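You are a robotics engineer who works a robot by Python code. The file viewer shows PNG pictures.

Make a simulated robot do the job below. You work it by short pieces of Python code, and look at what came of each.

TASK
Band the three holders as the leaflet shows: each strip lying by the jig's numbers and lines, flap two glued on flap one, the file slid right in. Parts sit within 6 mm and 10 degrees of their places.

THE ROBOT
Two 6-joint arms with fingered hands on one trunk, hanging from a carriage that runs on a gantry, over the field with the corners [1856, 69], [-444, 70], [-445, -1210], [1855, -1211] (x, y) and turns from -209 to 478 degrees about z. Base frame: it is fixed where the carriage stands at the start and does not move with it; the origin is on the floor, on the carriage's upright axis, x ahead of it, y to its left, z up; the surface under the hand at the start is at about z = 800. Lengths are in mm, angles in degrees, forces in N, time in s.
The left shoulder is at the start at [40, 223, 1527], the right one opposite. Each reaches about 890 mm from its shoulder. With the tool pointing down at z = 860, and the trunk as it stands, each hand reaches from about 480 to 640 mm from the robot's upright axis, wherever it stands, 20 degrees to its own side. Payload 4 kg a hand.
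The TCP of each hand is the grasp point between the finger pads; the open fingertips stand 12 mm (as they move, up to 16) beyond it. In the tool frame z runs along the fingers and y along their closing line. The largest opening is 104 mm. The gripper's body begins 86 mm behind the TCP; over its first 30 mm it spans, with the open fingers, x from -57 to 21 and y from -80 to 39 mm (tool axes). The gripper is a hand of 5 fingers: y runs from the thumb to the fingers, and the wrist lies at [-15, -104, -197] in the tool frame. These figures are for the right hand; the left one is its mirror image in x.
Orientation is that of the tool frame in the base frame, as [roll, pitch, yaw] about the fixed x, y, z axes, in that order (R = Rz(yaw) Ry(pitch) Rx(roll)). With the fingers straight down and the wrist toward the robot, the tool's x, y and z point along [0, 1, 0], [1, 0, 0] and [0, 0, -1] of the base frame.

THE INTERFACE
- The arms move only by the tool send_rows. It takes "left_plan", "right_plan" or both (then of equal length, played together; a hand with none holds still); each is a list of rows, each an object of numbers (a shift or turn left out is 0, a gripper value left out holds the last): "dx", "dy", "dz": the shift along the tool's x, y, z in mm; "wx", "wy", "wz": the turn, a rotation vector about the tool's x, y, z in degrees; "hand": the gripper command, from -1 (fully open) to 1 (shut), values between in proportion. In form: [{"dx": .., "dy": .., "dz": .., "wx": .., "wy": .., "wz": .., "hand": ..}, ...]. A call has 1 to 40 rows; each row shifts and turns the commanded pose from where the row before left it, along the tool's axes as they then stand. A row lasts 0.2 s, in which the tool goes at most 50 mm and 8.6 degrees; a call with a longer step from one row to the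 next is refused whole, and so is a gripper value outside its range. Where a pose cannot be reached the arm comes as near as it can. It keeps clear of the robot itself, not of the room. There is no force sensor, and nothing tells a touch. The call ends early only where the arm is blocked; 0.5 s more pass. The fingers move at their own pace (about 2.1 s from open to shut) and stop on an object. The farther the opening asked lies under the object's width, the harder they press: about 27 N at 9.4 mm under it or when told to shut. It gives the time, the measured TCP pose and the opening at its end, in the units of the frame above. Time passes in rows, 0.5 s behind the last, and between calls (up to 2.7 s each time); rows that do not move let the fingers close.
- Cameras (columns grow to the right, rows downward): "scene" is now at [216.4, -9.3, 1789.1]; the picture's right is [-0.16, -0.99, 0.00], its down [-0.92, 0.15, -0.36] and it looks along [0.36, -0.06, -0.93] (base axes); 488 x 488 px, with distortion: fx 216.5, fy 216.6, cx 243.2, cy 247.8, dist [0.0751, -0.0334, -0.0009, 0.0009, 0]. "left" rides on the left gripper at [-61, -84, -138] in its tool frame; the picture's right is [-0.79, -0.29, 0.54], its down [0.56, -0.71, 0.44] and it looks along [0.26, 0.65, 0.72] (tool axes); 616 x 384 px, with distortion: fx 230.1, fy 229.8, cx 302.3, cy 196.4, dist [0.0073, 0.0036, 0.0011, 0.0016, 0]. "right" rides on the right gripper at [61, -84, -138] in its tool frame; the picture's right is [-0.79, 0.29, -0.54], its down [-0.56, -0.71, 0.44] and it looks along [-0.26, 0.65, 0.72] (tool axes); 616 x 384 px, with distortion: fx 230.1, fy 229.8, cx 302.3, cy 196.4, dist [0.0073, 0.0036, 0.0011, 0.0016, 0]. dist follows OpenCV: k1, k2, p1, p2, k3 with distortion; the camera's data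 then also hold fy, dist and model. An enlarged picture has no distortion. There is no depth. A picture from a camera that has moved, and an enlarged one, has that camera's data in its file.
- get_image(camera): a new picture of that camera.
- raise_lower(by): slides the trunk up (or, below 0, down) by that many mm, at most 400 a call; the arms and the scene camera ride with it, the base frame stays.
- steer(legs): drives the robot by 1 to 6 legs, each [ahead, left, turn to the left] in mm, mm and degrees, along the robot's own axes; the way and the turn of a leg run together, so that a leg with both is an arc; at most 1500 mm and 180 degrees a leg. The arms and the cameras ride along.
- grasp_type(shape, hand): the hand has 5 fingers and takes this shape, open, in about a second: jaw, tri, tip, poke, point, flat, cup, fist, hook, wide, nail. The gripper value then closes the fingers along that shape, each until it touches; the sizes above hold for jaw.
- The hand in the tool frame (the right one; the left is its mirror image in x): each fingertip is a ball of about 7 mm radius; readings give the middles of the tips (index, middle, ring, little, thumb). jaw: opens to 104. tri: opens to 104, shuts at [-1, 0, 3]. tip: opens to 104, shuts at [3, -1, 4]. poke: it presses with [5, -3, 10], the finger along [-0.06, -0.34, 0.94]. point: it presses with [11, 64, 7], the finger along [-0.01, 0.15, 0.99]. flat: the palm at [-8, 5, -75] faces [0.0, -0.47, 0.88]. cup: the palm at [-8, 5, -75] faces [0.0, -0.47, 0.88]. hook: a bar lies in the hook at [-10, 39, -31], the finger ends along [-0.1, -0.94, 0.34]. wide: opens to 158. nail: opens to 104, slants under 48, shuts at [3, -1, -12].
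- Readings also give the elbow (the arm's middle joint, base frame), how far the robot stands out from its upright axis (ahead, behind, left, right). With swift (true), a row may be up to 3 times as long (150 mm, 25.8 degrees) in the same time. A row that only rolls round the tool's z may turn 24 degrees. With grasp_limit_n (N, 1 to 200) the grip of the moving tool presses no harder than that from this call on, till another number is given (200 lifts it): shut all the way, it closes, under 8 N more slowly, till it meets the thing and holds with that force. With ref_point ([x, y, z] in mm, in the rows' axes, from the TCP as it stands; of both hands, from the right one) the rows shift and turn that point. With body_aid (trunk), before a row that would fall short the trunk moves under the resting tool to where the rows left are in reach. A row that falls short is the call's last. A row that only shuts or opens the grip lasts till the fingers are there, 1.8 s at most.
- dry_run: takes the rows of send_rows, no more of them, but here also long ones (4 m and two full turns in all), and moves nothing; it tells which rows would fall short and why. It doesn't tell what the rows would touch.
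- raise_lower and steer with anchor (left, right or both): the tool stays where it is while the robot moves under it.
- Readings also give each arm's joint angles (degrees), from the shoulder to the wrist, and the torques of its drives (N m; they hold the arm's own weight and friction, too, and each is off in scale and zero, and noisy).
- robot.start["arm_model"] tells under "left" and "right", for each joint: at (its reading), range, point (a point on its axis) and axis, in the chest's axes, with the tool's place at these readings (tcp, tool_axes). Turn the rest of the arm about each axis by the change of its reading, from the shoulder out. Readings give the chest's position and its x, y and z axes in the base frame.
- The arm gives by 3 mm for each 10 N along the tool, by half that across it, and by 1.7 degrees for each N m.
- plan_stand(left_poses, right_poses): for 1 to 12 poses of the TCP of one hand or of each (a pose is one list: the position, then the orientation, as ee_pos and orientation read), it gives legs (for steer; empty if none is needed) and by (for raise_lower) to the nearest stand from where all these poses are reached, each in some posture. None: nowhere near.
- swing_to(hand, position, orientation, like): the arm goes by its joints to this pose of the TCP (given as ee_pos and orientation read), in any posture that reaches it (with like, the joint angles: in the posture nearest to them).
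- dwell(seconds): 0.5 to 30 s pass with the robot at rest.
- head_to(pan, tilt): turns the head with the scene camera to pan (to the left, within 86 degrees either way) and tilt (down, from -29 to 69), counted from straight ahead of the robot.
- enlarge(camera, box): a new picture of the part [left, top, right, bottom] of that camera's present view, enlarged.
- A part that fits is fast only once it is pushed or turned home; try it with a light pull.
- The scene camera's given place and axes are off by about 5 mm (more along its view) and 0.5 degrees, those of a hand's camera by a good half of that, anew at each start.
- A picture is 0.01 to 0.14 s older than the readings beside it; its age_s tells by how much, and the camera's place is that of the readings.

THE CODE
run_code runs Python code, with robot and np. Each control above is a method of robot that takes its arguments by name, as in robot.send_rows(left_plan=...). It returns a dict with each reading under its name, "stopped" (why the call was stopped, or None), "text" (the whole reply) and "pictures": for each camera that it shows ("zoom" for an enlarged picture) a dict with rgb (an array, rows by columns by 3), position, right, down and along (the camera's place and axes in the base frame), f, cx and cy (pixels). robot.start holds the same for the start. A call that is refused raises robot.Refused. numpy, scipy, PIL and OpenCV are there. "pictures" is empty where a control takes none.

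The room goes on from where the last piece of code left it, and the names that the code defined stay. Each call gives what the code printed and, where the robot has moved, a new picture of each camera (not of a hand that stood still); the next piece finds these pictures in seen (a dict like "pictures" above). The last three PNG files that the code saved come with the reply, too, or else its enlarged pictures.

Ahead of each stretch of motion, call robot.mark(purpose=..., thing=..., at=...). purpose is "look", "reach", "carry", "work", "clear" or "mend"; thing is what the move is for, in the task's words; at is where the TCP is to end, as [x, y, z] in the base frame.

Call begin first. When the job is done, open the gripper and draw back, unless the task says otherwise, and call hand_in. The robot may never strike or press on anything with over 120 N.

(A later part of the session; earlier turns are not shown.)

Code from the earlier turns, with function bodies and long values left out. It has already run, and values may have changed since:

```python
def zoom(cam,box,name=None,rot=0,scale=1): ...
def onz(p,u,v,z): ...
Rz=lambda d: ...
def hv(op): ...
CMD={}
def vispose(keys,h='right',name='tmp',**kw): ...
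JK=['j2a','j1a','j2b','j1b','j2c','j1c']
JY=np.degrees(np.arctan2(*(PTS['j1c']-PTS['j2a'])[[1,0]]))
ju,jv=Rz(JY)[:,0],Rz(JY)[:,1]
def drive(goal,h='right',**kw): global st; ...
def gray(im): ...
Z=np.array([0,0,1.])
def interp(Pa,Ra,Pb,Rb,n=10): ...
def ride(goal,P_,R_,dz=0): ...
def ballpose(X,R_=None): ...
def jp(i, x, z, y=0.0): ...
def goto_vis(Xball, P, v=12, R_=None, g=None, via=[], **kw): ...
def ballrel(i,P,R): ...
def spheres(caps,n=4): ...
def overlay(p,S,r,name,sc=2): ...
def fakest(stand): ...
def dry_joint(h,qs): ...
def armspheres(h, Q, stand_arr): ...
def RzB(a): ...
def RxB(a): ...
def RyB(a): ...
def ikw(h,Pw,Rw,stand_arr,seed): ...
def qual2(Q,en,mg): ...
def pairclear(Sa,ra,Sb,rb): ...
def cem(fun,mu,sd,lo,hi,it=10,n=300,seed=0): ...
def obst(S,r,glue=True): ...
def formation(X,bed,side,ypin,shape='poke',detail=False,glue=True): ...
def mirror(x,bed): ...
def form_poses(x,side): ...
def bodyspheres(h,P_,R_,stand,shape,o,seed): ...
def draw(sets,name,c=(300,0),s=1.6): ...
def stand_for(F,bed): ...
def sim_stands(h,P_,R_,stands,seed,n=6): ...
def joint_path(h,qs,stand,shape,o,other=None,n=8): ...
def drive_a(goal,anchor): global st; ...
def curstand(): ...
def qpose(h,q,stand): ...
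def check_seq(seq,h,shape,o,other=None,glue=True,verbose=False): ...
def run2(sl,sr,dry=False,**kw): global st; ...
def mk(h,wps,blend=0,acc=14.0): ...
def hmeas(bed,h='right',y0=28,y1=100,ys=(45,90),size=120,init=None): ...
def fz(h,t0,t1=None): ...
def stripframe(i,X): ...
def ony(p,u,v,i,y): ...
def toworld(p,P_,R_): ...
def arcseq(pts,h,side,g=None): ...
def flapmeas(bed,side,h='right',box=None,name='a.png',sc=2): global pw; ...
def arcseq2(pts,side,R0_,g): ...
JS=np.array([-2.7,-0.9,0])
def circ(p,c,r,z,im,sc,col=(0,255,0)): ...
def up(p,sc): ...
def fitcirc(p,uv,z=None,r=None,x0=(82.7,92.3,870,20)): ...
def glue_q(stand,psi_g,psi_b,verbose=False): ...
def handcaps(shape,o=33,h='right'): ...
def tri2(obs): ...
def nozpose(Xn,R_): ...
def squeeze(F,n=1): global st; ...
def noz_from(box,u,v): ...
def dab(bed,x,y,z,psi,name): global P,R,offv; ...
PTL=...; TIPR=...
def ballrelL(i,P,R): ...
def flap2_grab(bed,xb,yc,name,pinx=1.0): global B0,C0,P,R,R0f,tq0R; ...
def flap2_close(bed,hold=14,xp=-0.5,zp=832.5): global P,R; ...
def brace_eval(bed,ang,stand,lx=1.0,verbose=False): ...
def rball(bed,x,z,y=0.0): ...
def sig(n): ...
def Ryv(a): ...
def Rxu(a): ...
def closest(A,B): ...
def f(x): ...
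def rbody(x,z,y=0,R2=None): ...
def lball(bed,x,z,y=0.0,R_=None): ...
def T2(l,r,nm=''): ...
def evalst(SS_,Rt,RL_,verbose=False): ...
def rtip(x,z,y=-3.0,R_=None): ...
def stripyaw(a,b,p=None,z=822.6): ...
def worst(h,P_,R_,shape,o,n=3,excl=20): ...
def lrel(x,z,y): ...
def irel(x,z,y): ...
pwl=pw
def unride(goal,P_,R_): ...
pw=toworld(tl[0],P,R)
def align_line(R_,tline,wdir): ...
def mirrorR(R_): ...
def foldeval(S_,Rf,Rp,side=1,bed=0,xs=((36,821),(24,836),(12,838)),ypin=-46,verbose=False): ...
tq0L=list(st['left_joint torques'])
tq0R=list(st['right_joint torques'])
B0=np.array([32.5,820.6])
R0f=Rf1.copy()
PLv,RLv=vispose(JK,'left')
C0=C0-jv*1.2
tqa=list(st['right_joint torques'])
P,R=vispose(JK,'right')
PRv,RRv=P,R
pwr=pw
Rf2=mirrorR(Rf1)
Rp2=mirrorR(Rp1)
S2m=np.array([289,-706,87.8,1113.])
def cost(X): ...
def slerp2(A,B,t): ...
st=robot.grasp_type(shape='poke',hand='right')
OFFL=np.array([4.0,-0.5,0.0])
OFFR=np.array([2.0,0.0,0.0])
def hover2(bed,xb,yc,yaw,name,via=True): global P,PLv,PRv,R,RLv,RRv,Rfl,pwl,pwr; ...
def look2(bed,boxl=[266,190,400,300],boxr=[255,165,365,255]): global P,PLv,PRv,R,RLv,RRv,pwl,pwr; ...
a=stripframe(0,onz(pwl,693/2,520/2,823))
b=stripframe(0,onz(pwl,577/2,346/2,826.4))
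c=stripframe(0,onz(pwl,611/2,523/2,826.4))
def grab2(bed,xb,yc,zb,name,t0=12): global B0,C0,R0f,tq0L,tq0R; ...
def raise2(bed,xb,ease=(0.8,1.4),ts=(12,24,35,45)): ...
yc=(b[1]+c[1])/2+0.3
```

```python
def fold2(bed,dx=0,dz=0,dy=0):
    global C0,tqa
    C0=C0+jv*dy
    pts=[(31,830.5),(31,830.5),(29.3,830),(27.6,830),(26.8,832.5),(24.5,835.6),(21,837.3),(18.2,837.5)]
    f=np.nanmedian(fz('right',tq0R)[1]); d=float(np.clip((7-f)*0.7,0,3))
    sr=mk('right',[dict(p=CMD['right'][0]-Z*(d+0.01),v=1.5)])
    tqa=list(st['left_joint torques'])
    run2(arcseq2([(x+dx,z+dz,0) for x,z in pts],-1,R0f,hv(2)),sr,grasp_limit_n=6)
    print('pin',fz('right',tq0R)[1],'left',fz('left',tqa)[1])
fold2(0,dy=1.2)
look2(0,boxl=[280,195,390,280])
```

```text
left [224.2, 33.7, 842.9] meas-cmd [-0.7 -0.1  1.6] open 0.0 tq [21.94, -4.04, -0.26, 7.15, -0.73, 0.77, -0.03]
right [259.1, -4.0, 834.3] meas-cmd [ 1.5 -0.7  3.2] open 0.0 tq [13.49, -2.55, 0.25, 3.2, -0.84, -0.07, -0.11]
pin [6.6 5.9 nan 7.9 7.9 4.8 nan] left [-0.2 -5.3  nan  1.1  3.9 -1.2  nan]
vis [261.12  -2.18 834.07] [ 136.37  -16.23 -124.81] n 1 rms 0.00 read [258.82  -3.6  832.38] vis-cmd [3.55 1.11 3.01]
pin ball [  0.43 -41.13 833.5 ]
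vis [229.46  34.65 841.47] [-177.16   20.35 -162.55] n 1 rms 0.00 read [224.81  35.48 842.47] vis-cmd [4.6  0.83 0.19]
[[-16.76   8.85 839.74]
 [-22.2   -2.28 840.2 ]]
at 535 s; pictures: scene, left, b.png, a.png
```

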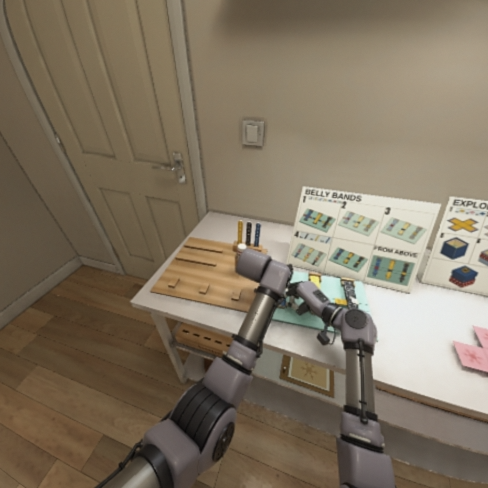

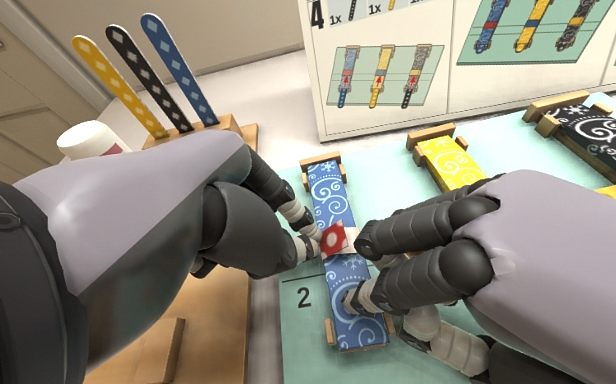

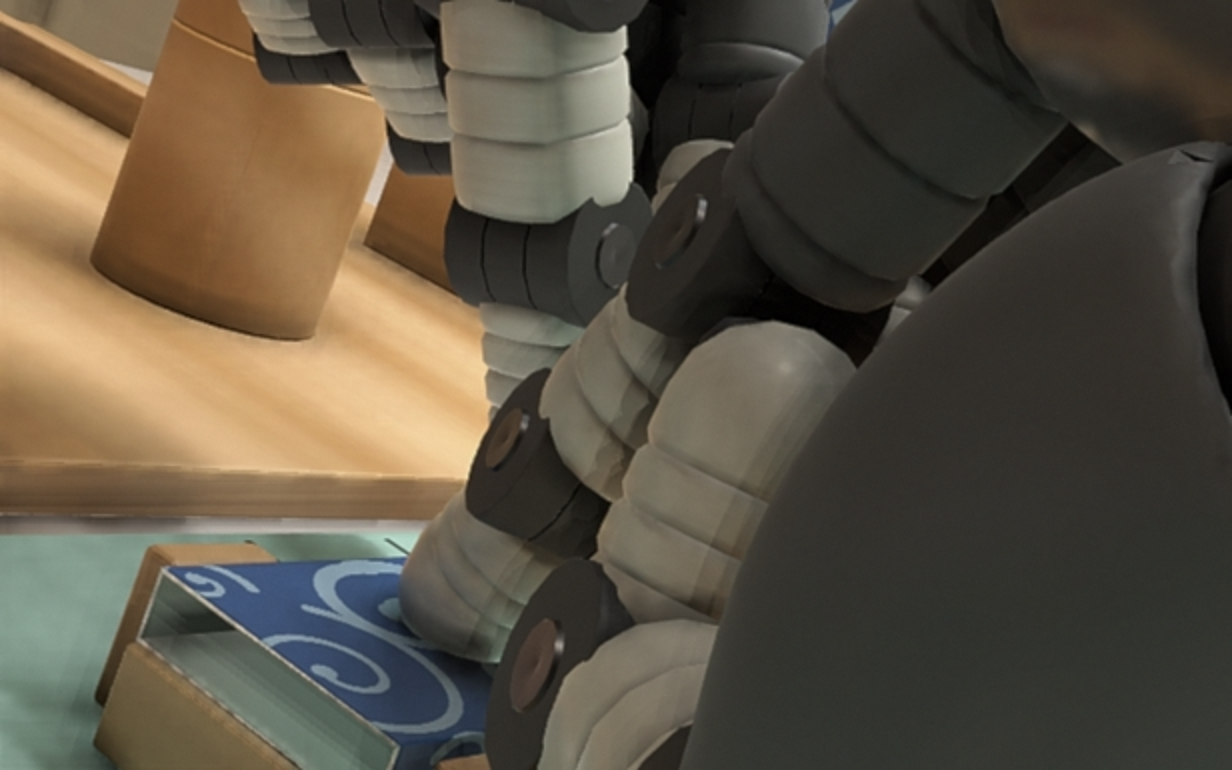

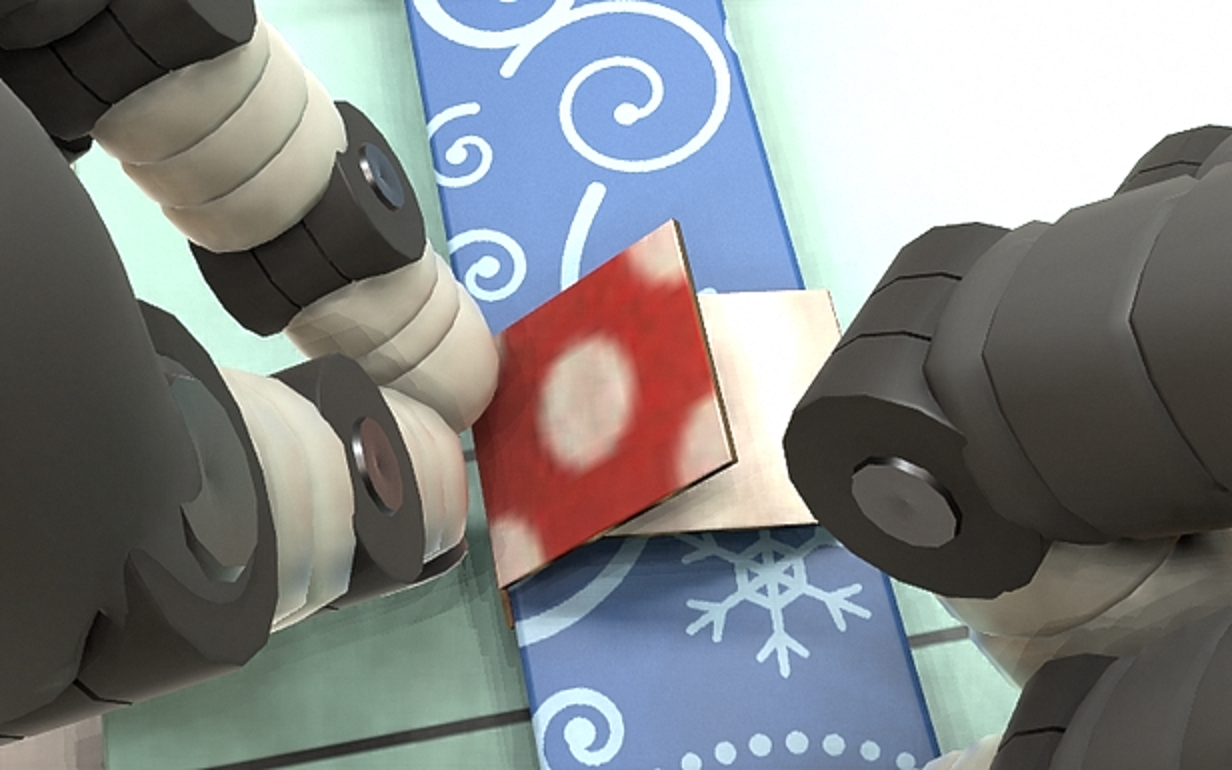

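```python
C0=C0-jv*2.5
seq=arcseq2([(16,837,0),(15,835,0),(14.7,832.2,0),(14.7,830,0)],-1,R0f,hv(2)); seq+=[seq[-1]]*6
run2(seq,[],grasp_limit_n=6)
print('pin',fz('right',tq0R)[1],'left',fz('left',tqa)[1])
look2(0,boxl=[280,195,390,280])
```

```text
left [228.6, 34.1, 840.6] meas-cmd [0.  2.4 6.8] open 0.0 tq [15.57, -3.39, -0.06, 3.34, -0.34, -0.01, -0.18]
right [259.0, -2.1, 833.8] meas-cmd [1.4 1.2 2.7] open 0.0 tq [13.22, -2.5, 0.46, 3.13, -0.8, -0.27, -0.04]
pin [7.  6.2 nan 8.1 7.6 7.  nan] left [ 9.   2.3  nan 10.4  nan  5.1  nan]
vis [260.72  -1.51 834.61] [ 136.37  -16.06 -124.84] n 1 rms 0.00 read [258.    -2.18 834.54] vis-cmd [3.15 1.78 3.55]
pin ball [  0.63 -40.66 833.84]
vis [232.09  34.51 840.02] [-177.1    20.86 -162.44] n 1 rms 0.00 read [227.73  35.41 841.04] vis-cmd [3.51 2.85 6.24]
[[-13.04   6.67 838.72]
 [-19.58  -2.67 838.74]]
at 537 s; pictures: scene, b.png, a.png
```

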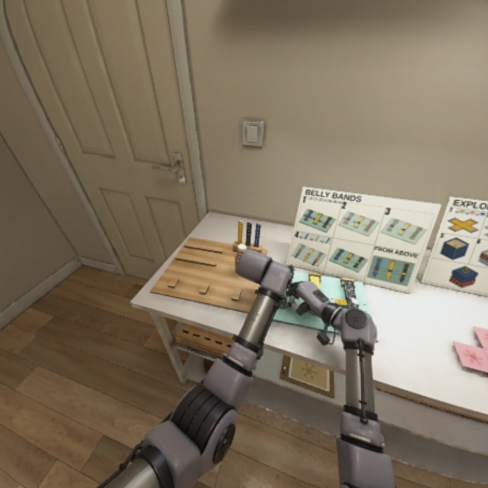

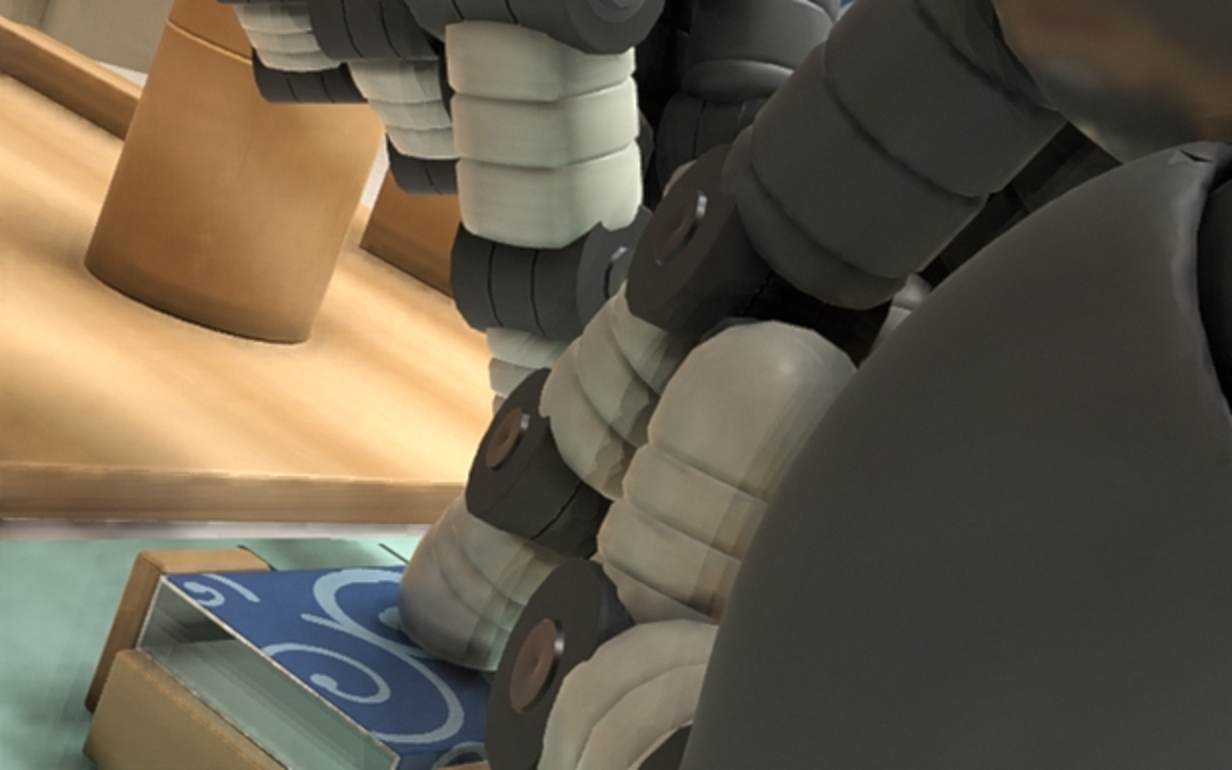

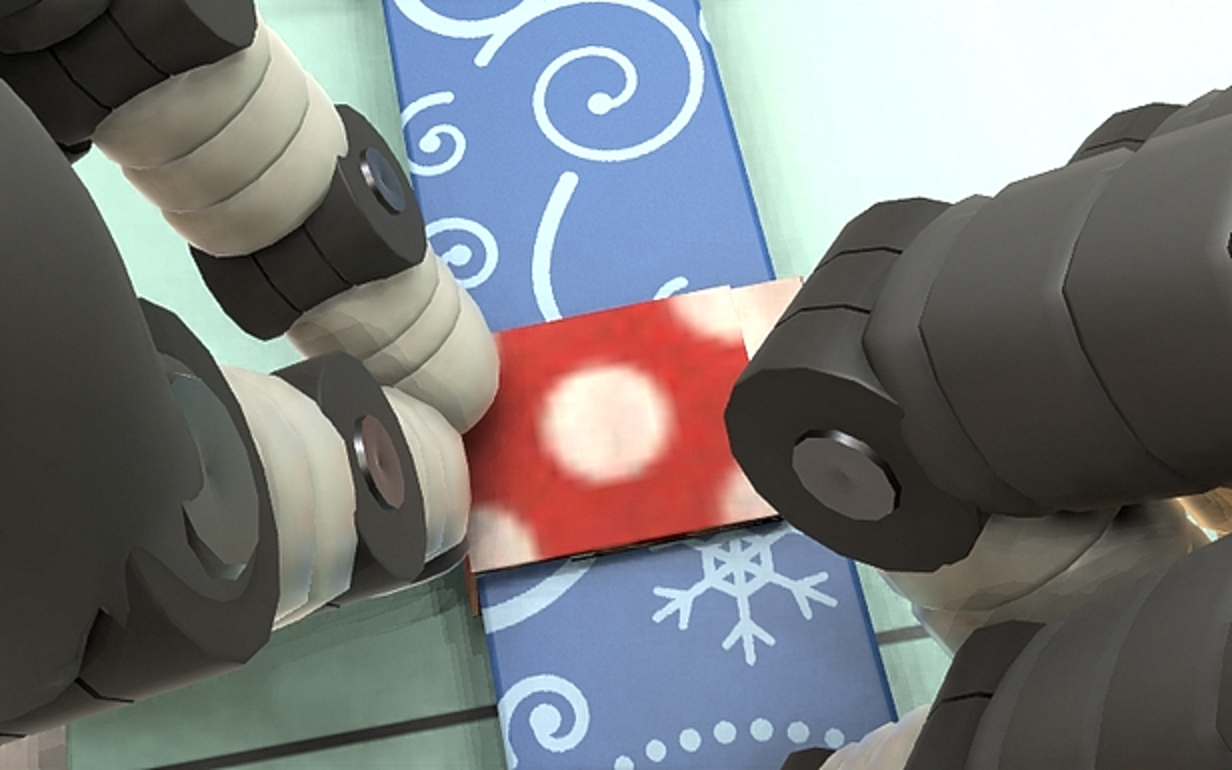

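```python
def press2(bed,secs,xp=1.0):
    seq=arcseq2([(14.5,834,0),(13,837.5,0),(8,838.3,0),(3,838.3,0),(xp,837,0),(xp,834,0),(xp,831,0),(xp,829.8,0)],-1,R0f,hv(2))
    run2(seq,[],grasp_limit_n=6)
    print('pin',fz('right',tq0R)[1],'left',fz('left',tqa)[1],st['clock'])
    zoom('left',[280,195,390,280],'c.png',scale=1.5)
    robot.dwell(seconds=secs)
def lift2(bed,xp=1.0):
    run2(arcseq2([(xp,834,0),(xp+1,839,0),(xp+5,846,0),(xp+14,853,0),(xp+22,857,0)],-1,R0f,hv(2)),[])
    look2(bed,boxl=[295,205,395,285],boxr=[255,185,335,255])
robot.mark(purpose='work',thing='flap two of the red strip, pressed on the glue',at=[float(v) for v in (jp(0,-1,838)+JS).round()])
press2(0,7)
lift2(0)
```

```text
left [241.7, 34.7, 844.3] meas-cmd [-0.5  1.7 10.7] open 0.0 tq [12.38, -3.29, -0.2, 1.61, -0.09, -0.31, -0.2]
right [259.2, -2.2, 833.4] meas-cmd [1.6 1.1 2.3] open 0.0 tq [13.89, -3.22, 0.18, 3.32, -0.64, -0.14, -0.03]
pin [6.  2.5 nan 7.6 6.6 5.6 nan] left [13.6  3.2  nan 14.7 23.8  7.5  nan] 538.9
left [220.2, 29.2, 862.4] meas-cmd [-0.1 -1.7  1.6] open 0.0 tq [21.47, -3.92, -0.07, 7.58, -0.88, 0.7, -0.06]
right [257.4, -1.7, 835.6] meas-cmd [-0.2  1.6  4.5] open 0.0 tq [12.15, -1.13, 0.14, 2.4, -1.04, -0.68, -0.05]
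vis [259.73  -0.65 835.45] [ 136.24  -16.08 -124.87] n 1 rms 0.00 read [257.44  -2.12 833.64] vis-cmd [2.15 2.63 4.39]
pin ball [  0.42 -39.75 834.72]
vis [224.17  31.88 859.98] [-176.89   20.59 -162.31] n 1 rms 0.00 read [220.44  31.34 860.4 ] vis-cmd [ 3.85  1.01 -0.79]
[[-21.18   4.81 858.64]
 [-29.2   -4.59 857.52]]
at 548 s; pictures: scene, left, c.png, b.png, a.png
```

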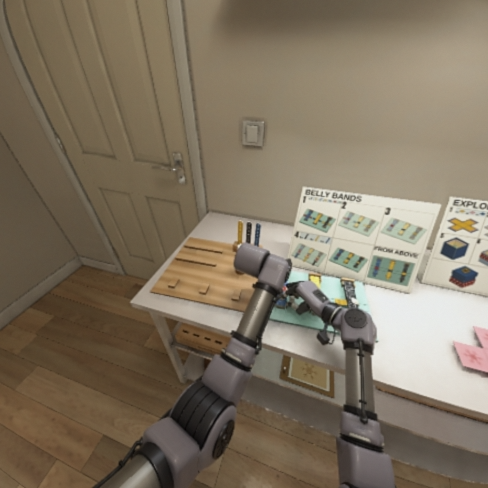

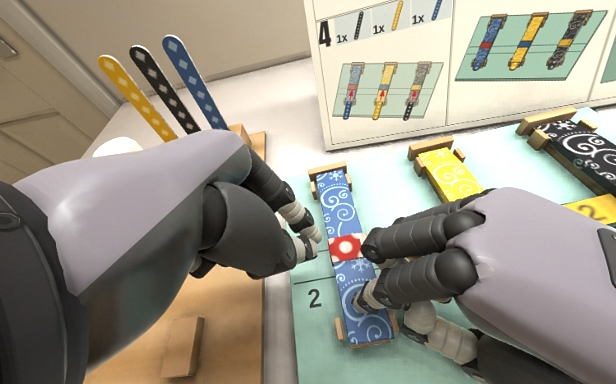

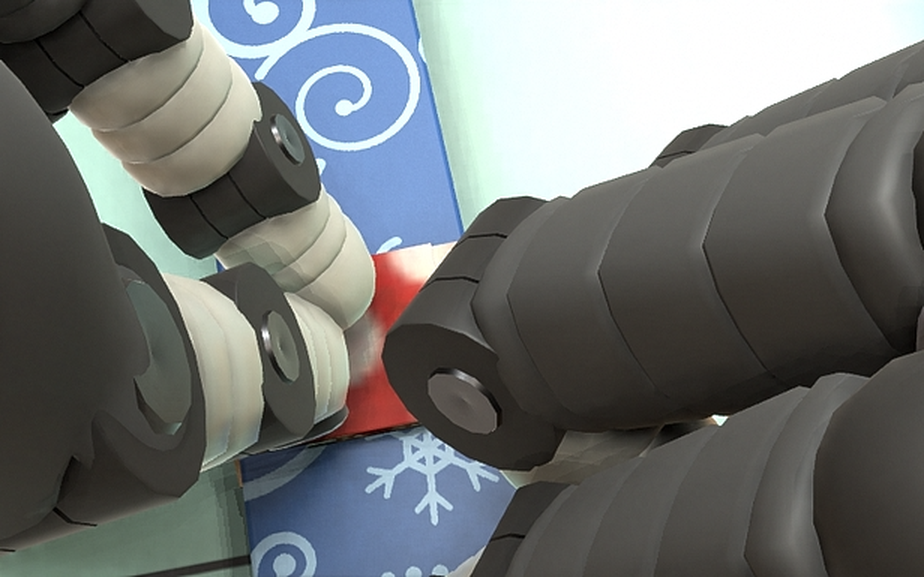

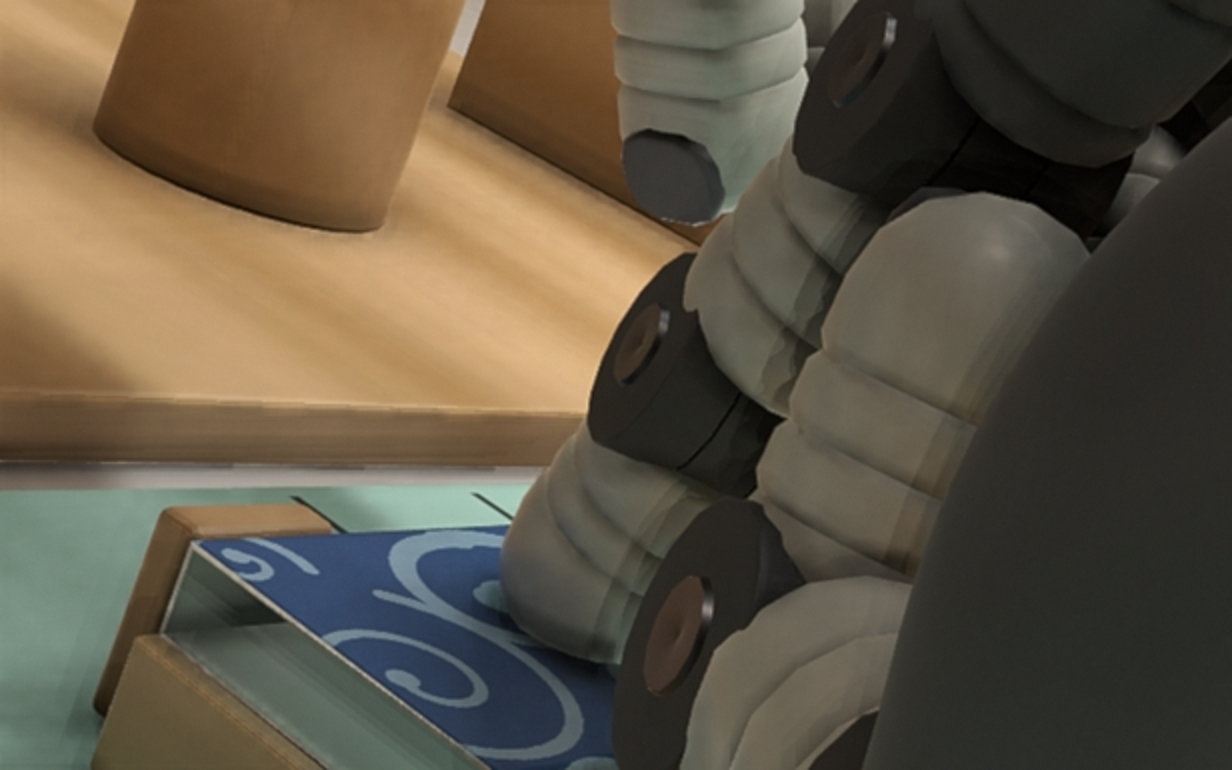

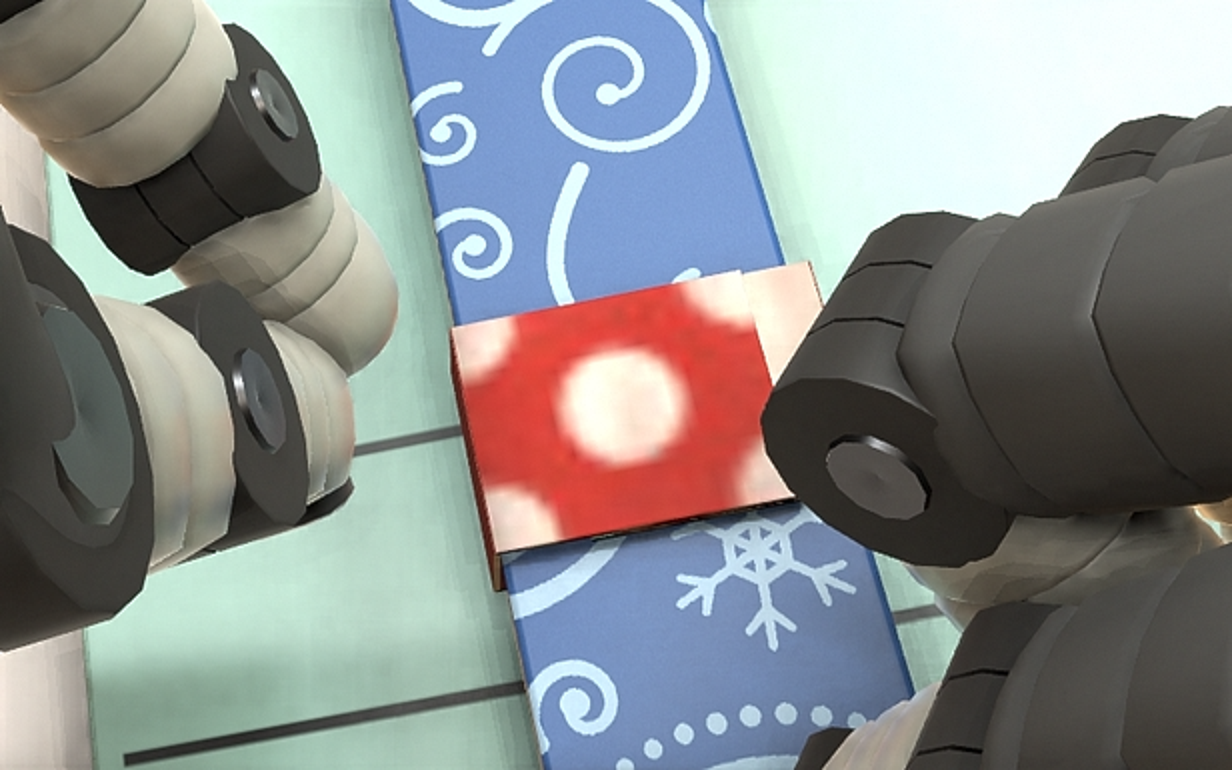

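```python
for nm,(u,v),z in [("B' rear",(452,328),831.8),("B' front",(497,553),831.8),('f2 end rear',(741,270),831.8),('B rear',(810,262),831.2),('line',(126,760),813),('line',(520,688),813),('line rear',(360,450),813)]:
    print(nm,stripframe(0,onz(pwl,u/2,v/2,z)).round(1))
def nextbed(bed):
    robot.mark(purpose='clear',thing='banded holder',at=[float(v) for v in (CMD['right'][0]+Z*40).round()])
    sr=mk('right',[dict(p=CMD['right'][0]+Z*14,v=7),dict(p=CMD['right'][0]+Z*40,v=12)],blend=3)
    sl=[(p,R_,hv(27.5)) for p,R_,g in mk('left',[dict(p=CMD['left'][0]+Z*12-ju*8,v=3)])]
    run2(sl,sr,grasp_limit_n=30)
    robot.mark(purpose='reach',thing='flap two of the next strip',at=[float(v) for v in (jp(bed,-34,822)+JS).round()])
    drive(stand_for(S2m,bed)[:3]+np.array([0,-1,0]))
nextbed(1)
hover2(1,-34,1.0,0.0,'blue',via=False)
```

```text
B' rear [-13.9  12.7 831.8]
B' front [-13.8  -8.1 831.8]
f2 end rear [ 12.   12.7 831.8]
B rear [ 18.   12.4 831.2]
line [-51.2 -13.7 813. ]
line [-14.9 -13.7 813. ]
line rear [-25.6  11.1 813. ]
left [211.5, 30.4, 873.1] meas-cmd [-0.9  0.3  0.3] open 22.3 tq [22.56, -2.86, -0.08, 7.15, -0.69, 0.8, -0.01]
right [259.5, -3.6, 870.0] meas-cmd [ 1.9 -0.3 -1.1] open 0.0 tq [17.5, -4.62, 0.5, 6.27, 0.47, 0.47, 0.17]
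base [ 392.2 -688.9   87.8] None
min qual 10 obst 10 other 999
min qual 13 obst 7 other 999
3 3 hands 11.7
left [318.9, 41.9, 843.9] meas-cmd [-0.1 -0.7 -1.1] open 22.3 tq [21.27, -3.66, 0.06, 7.53, -0.88, 0.64, -0.02]
right [366.2, 5.2, 849.6] meas-cmd [-2.1  0.2  1.5] open 0.0 tq [18.32, -4.13, 0.07, 6.49, 0.54, 0.34, 0.2]
vis [368.52   5.59 848.91] [ 136.7  -16.2 -124.7] n 2 rms 0.00 read [366.86   5.01 848.98] vis-cmd [0.21 0.61 0.82]
pin ball [ -1.41 -43.58 847.28]
vis [321.39  44.01 841.32] [-177.16   20.57 -160.5 ] n 1 rms 0.00 read [318.83  43.13 842.94] vis-cmd [ 2.37  1.44 -3.73]
[[-37.05  22.82 838.58]
 [-33.66 -17.52 840.28]]
at 553 s; pictures: scene, right, left, b.png, a.png
```

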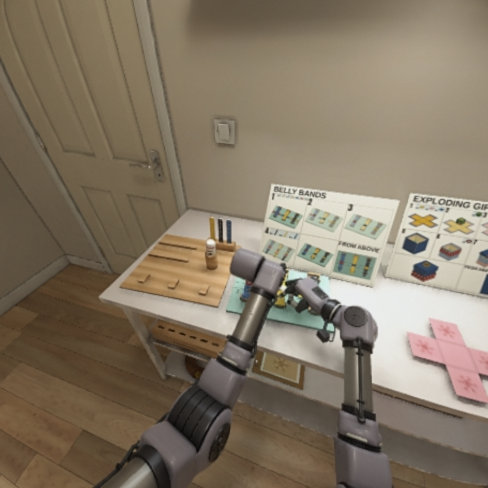

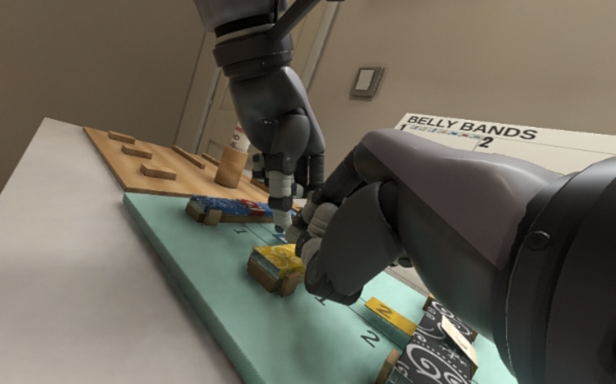

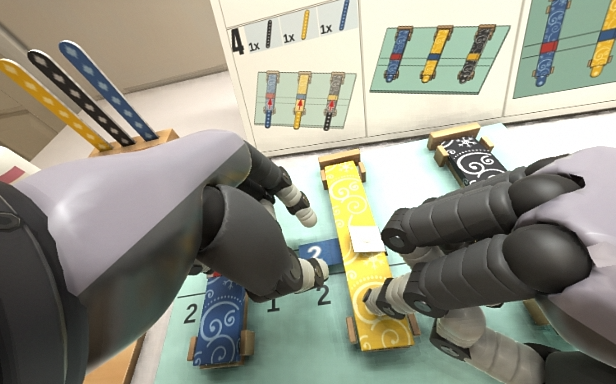

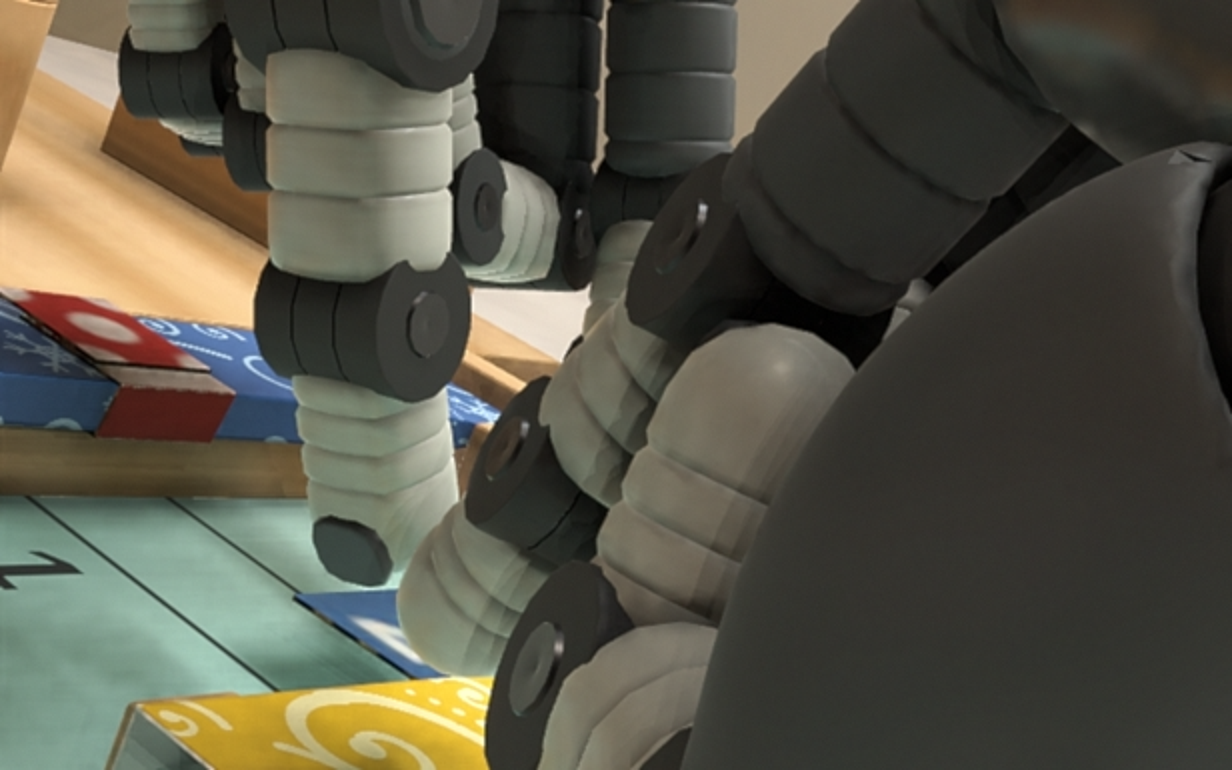

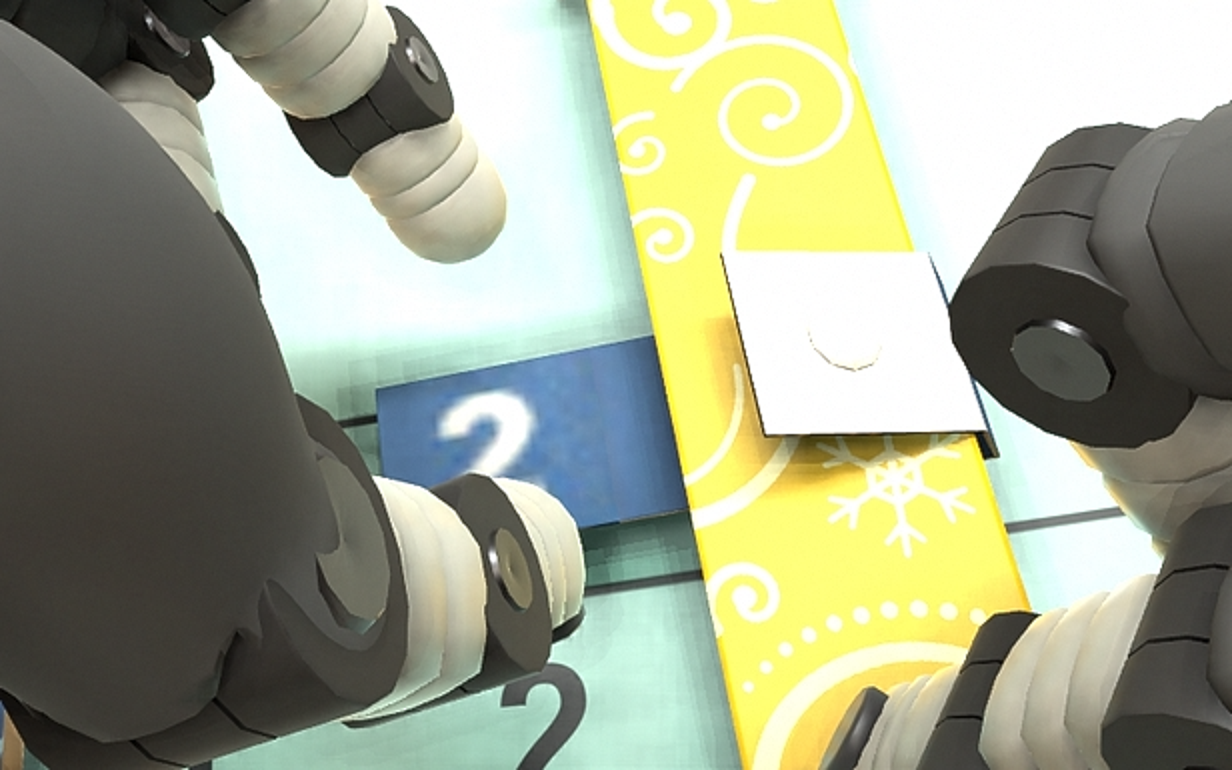

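```python
r1=stripframe(1,onz(pwl,375/2,389/2,822.5)); r2=stripframe(1,onz(pwl,655/2,336/2,822.6)); f1=stripframe(1,onz(pwl,620/2,522/2,822.6)); f2=stripframe(1,onz(pwl,690/2,510/2,822.6)); print(r1,r2,f1,f2)
print('A',stripframe(1,onz(pwl,998/2,456/2,822.6)),'B',stripframe(1,onz(pwl,984/2,430/2,831.3)),'holder L',stripframe(1,onz(pwl,712/2,600/2,829.8)),'R',stripframe(1,onz(pwl,1025/2,600/2,829.8)),'line',stripframe(1,onz(pwl,590/2,593/2,813)))
yaw=np.degrees(np.arctan2(r2[1]-r1[1],r2[0]-r1[0])); yc=np.interp(-35,[r1[0],r2[0]],[r1[1],r2[1]])-10.5; print(yaw,yc)
def setline(bed,yaw):
    # turn the commanded left orientation so that the fingertips' line is level and square to the strip when they meet its edges
    b=ballrelL(bed,PLv,RLv); d=b[0]-b[1]; cur=np.degrees(np.arctan2(-d[0],d[1]))-2.0; lev=np.degrees(np.arctan2(d[2],d[1]))
    Rn=Rz(yaw-cur)@Rxu(-lev*0.7)@CMD['left'][1]; print('turn',yaw-cur,lev); return Rn
def grab2(bed,xb,yc,zb,name,yaw=0):
    global C0,B0,R0f,tq0R,tq0L
    tq0R=list(st['right_joint torques']); tq0L=list(st['left_joint torques'])
    bm=ballrelL(bed,PLv,RLv).mean(0); bR=stripframe(bed,PRv+RRv@np.array(st['right_fingertips'][0]))
    R0f=setline(bed,yaw); C0=CMD['left'][0]+CMD['left'][1]@PTL-R0f@PTL+ju*(xb-bm[0])+jv*(yc-bm[1])+Z*(zb-bm[2]); B0=np.array([-xb,zb])
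    pin=CMD['right'][0]+ju*(-0.5-bR[0])+jv*(-43-bR[1])+Z*(830.3-bR[2])
    robot.mark(purpose='work',thing='flap two of the %s strip'%name,at=[float(v) for v in C0.round()])
    sl=[(p,R_,hv(30)) for p,R_,g in mk('left',[dict(p=C0+Z*9,R=R0f,v=6),dict(p=C0,v=3.5)])]
    run2(sl,mk('right',[dict(p=pin+Z*9,v=6),dict(p=pin,v=3)]))
    print('pin',fz('right',tq0R)[1],'left',fz('left',tq0L)[1])
grab2(1,-35,yc,819.0,'blue',yaw)
look2(1)
```

```text
[-50.58  10.39 822.5 ] [-17.25  11.04 822.6 ] [-24.68  -9.81 822.6 ] [-17.05  -9.69 822.6 ]
A [ 15.63  -9.05 822.6 ] B [ 13.52  -9.33 831.3 ] holder L [-16.51 -21.59 829.8 ] R [ 12.69 -25.88 829.8 ] line [-29.77 -13.82 813.  ]
1.1032858946944164 0.19425602823813115
turn -1.705562489316954 -2.4143063233094675
left [319.6, 41.2, 825.0] meas-cmd [0.  1.  0.4] open 26.6 tq [20.19, -2.67, 0.09, 7.07, -0.76, 0.49, -0.05]
right [369.0, 7.2, 834.8] meas-cmd [-0.2  1.6  3.7] open 0.0 tq [15.19, -2.47, 0.21, 3.56, -0.59, 0.34, -0.13]
pin [ 4.8  8.3  nan  6.9  7.3 -0.   nan] left [ 1.6 12.1  nan  1.1  nan  1.2  nan]
vis [370.82   7.44 834.73] [ 136.5   -16.17 -124.61] n 2 rms 0.01 read [367.94   6.96 833.67] vis-cmd [1.66 1.8  3.62]
pin ball [  1.05 -41.95 833.1 ]
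vis [321.63  42.37 822.19] [-178.73   21.33 -162.49] n 1 rms 0.00 read [320.16  42.78 823.46] vis-cmd [ 2.05  2.13 -2.42]
[[-35.85  23.1  819.4 ]
 [-34.19 -21.08 819.4 ]]
at 555 s; pictures: scene, right, left, b.png, a.png
```

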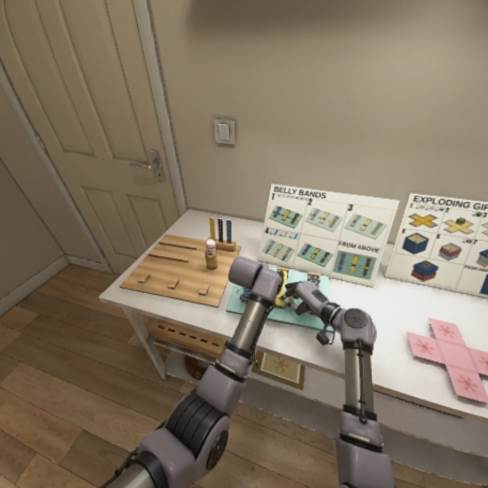

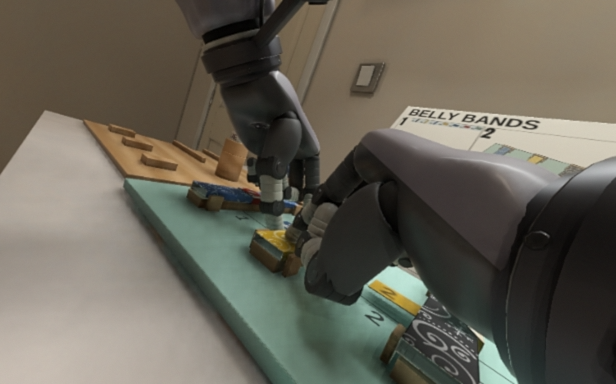

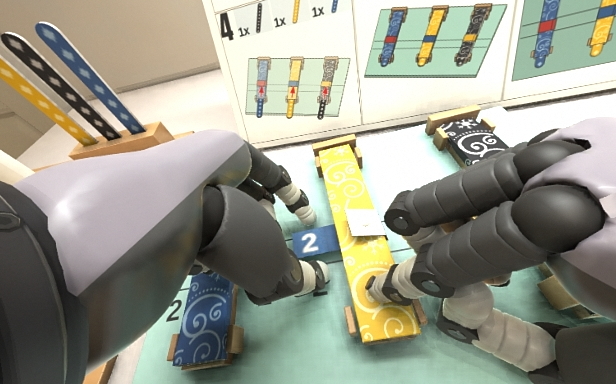

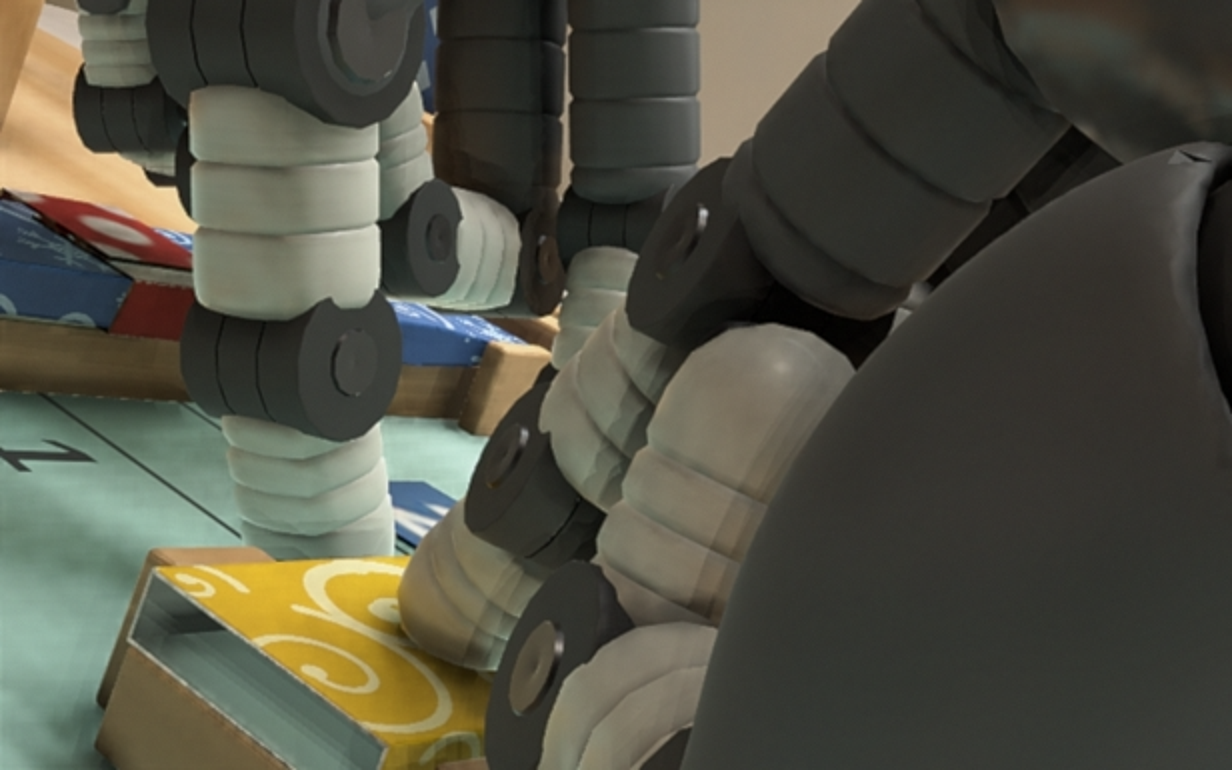

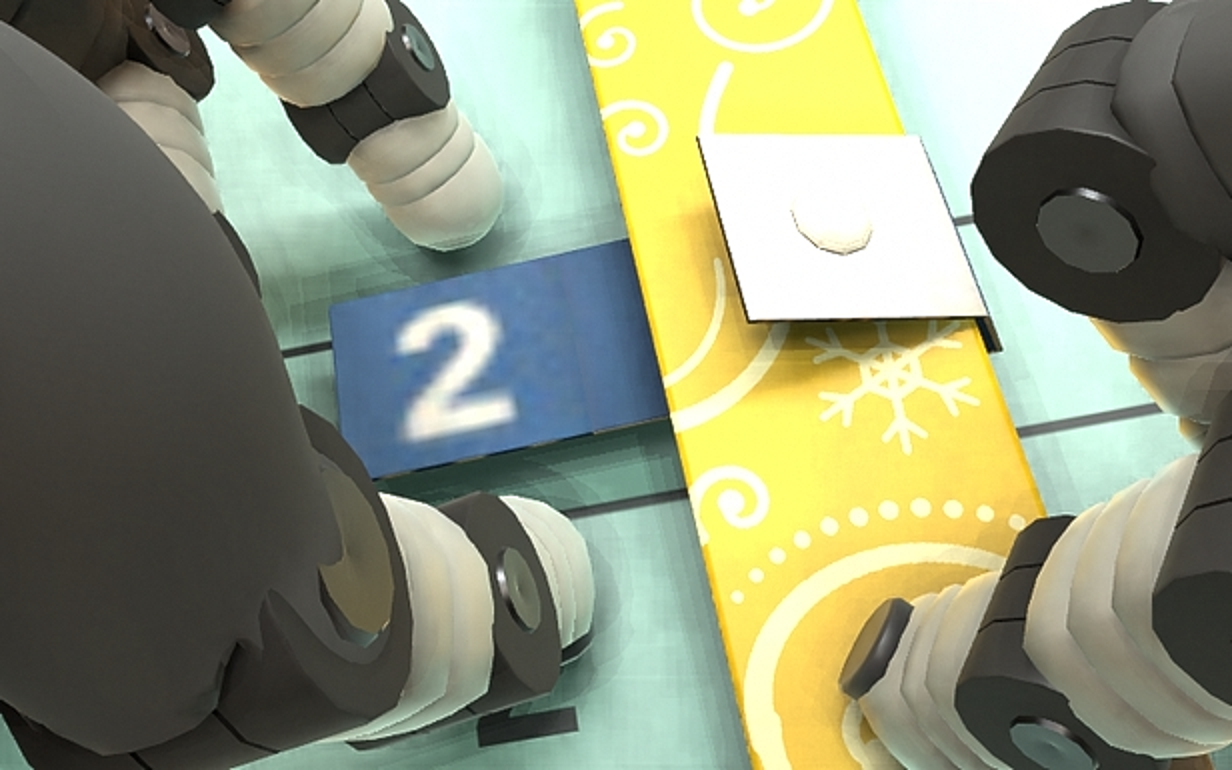

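```python
hl=stripframe(1,onz(pwl,690/2,480/2,829.8)); hr=stripframe(1,onz(pwl,1030/2,470/2,829.8)); print(hl,hr,"B'",stripframe(1,onz(pwl,592/2,433/2,822.6)))
B0=np.array([-(-35-(hl[0]+hr[0])/2),820.5])   # path frame: holder centre, plate contact
print(B0)
raise2(1,-B0[0])
look2(1)
```

```text
[-16.74 -18.93 829.8 ] [ 12.55 -23.53 829.8 ] B' [-25.13  -9.43 822.6 ]
[ 32.9 820.5]
left [320.0, 42.1, 827.4] meas-cmd [0.4 1.9 1.4] open 15.7 tq [21.14, -3.34, -0.3, 7.72, -0.77, 0.7, -0.03]
right [369.3, 7.6, 834.7] meas-cmd [0.1 2.  3.6] open 0.0 tq [14.9, -3.1, 0.23, 4.12, -0.41, 0.11, -0.05]
[-7.5, 14.0, 5.2] [0.0, -18.1, 3.2]
left [323.1, 41.6, 835.5] meas-cmd [-0.2  1.  -1. ] open 15.4 tq [21.02, -3.31, 0.03, 7.55, -0.82, 0.75, -0.02]
right [369.8, 7.3, 834.4] meas-cmd [0.6 1.7 3.3] open 0.0 tq [15.64, -3.72, 0.38, 4.56, -0.04, 0.2, 0.0]
pin [4.1 2.1 nan 4.5 3.7 1.5 nan]
vis [371.88   7.78 833.85] [ 136.55  -16.09 -124.63] n 2 rms 0.00 read [369.33   6.62 834.05] vis-cmd [2.73 2.14 2.74]
pin ball [ -0.31 -40.49 834.31]
vis [327.5   42.82 835.52] [-178.73   21.19 -162.42] n 2 rms 0.00 read [323.62  43.34 834.89] vis-cmd [ 4.21  2.23 -0.93]
[[-29.21  15.32 834.08]
 [-30.31 -13.52 833.69]]
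at 559 s; pictures: scene, left, b.png, a.png
```

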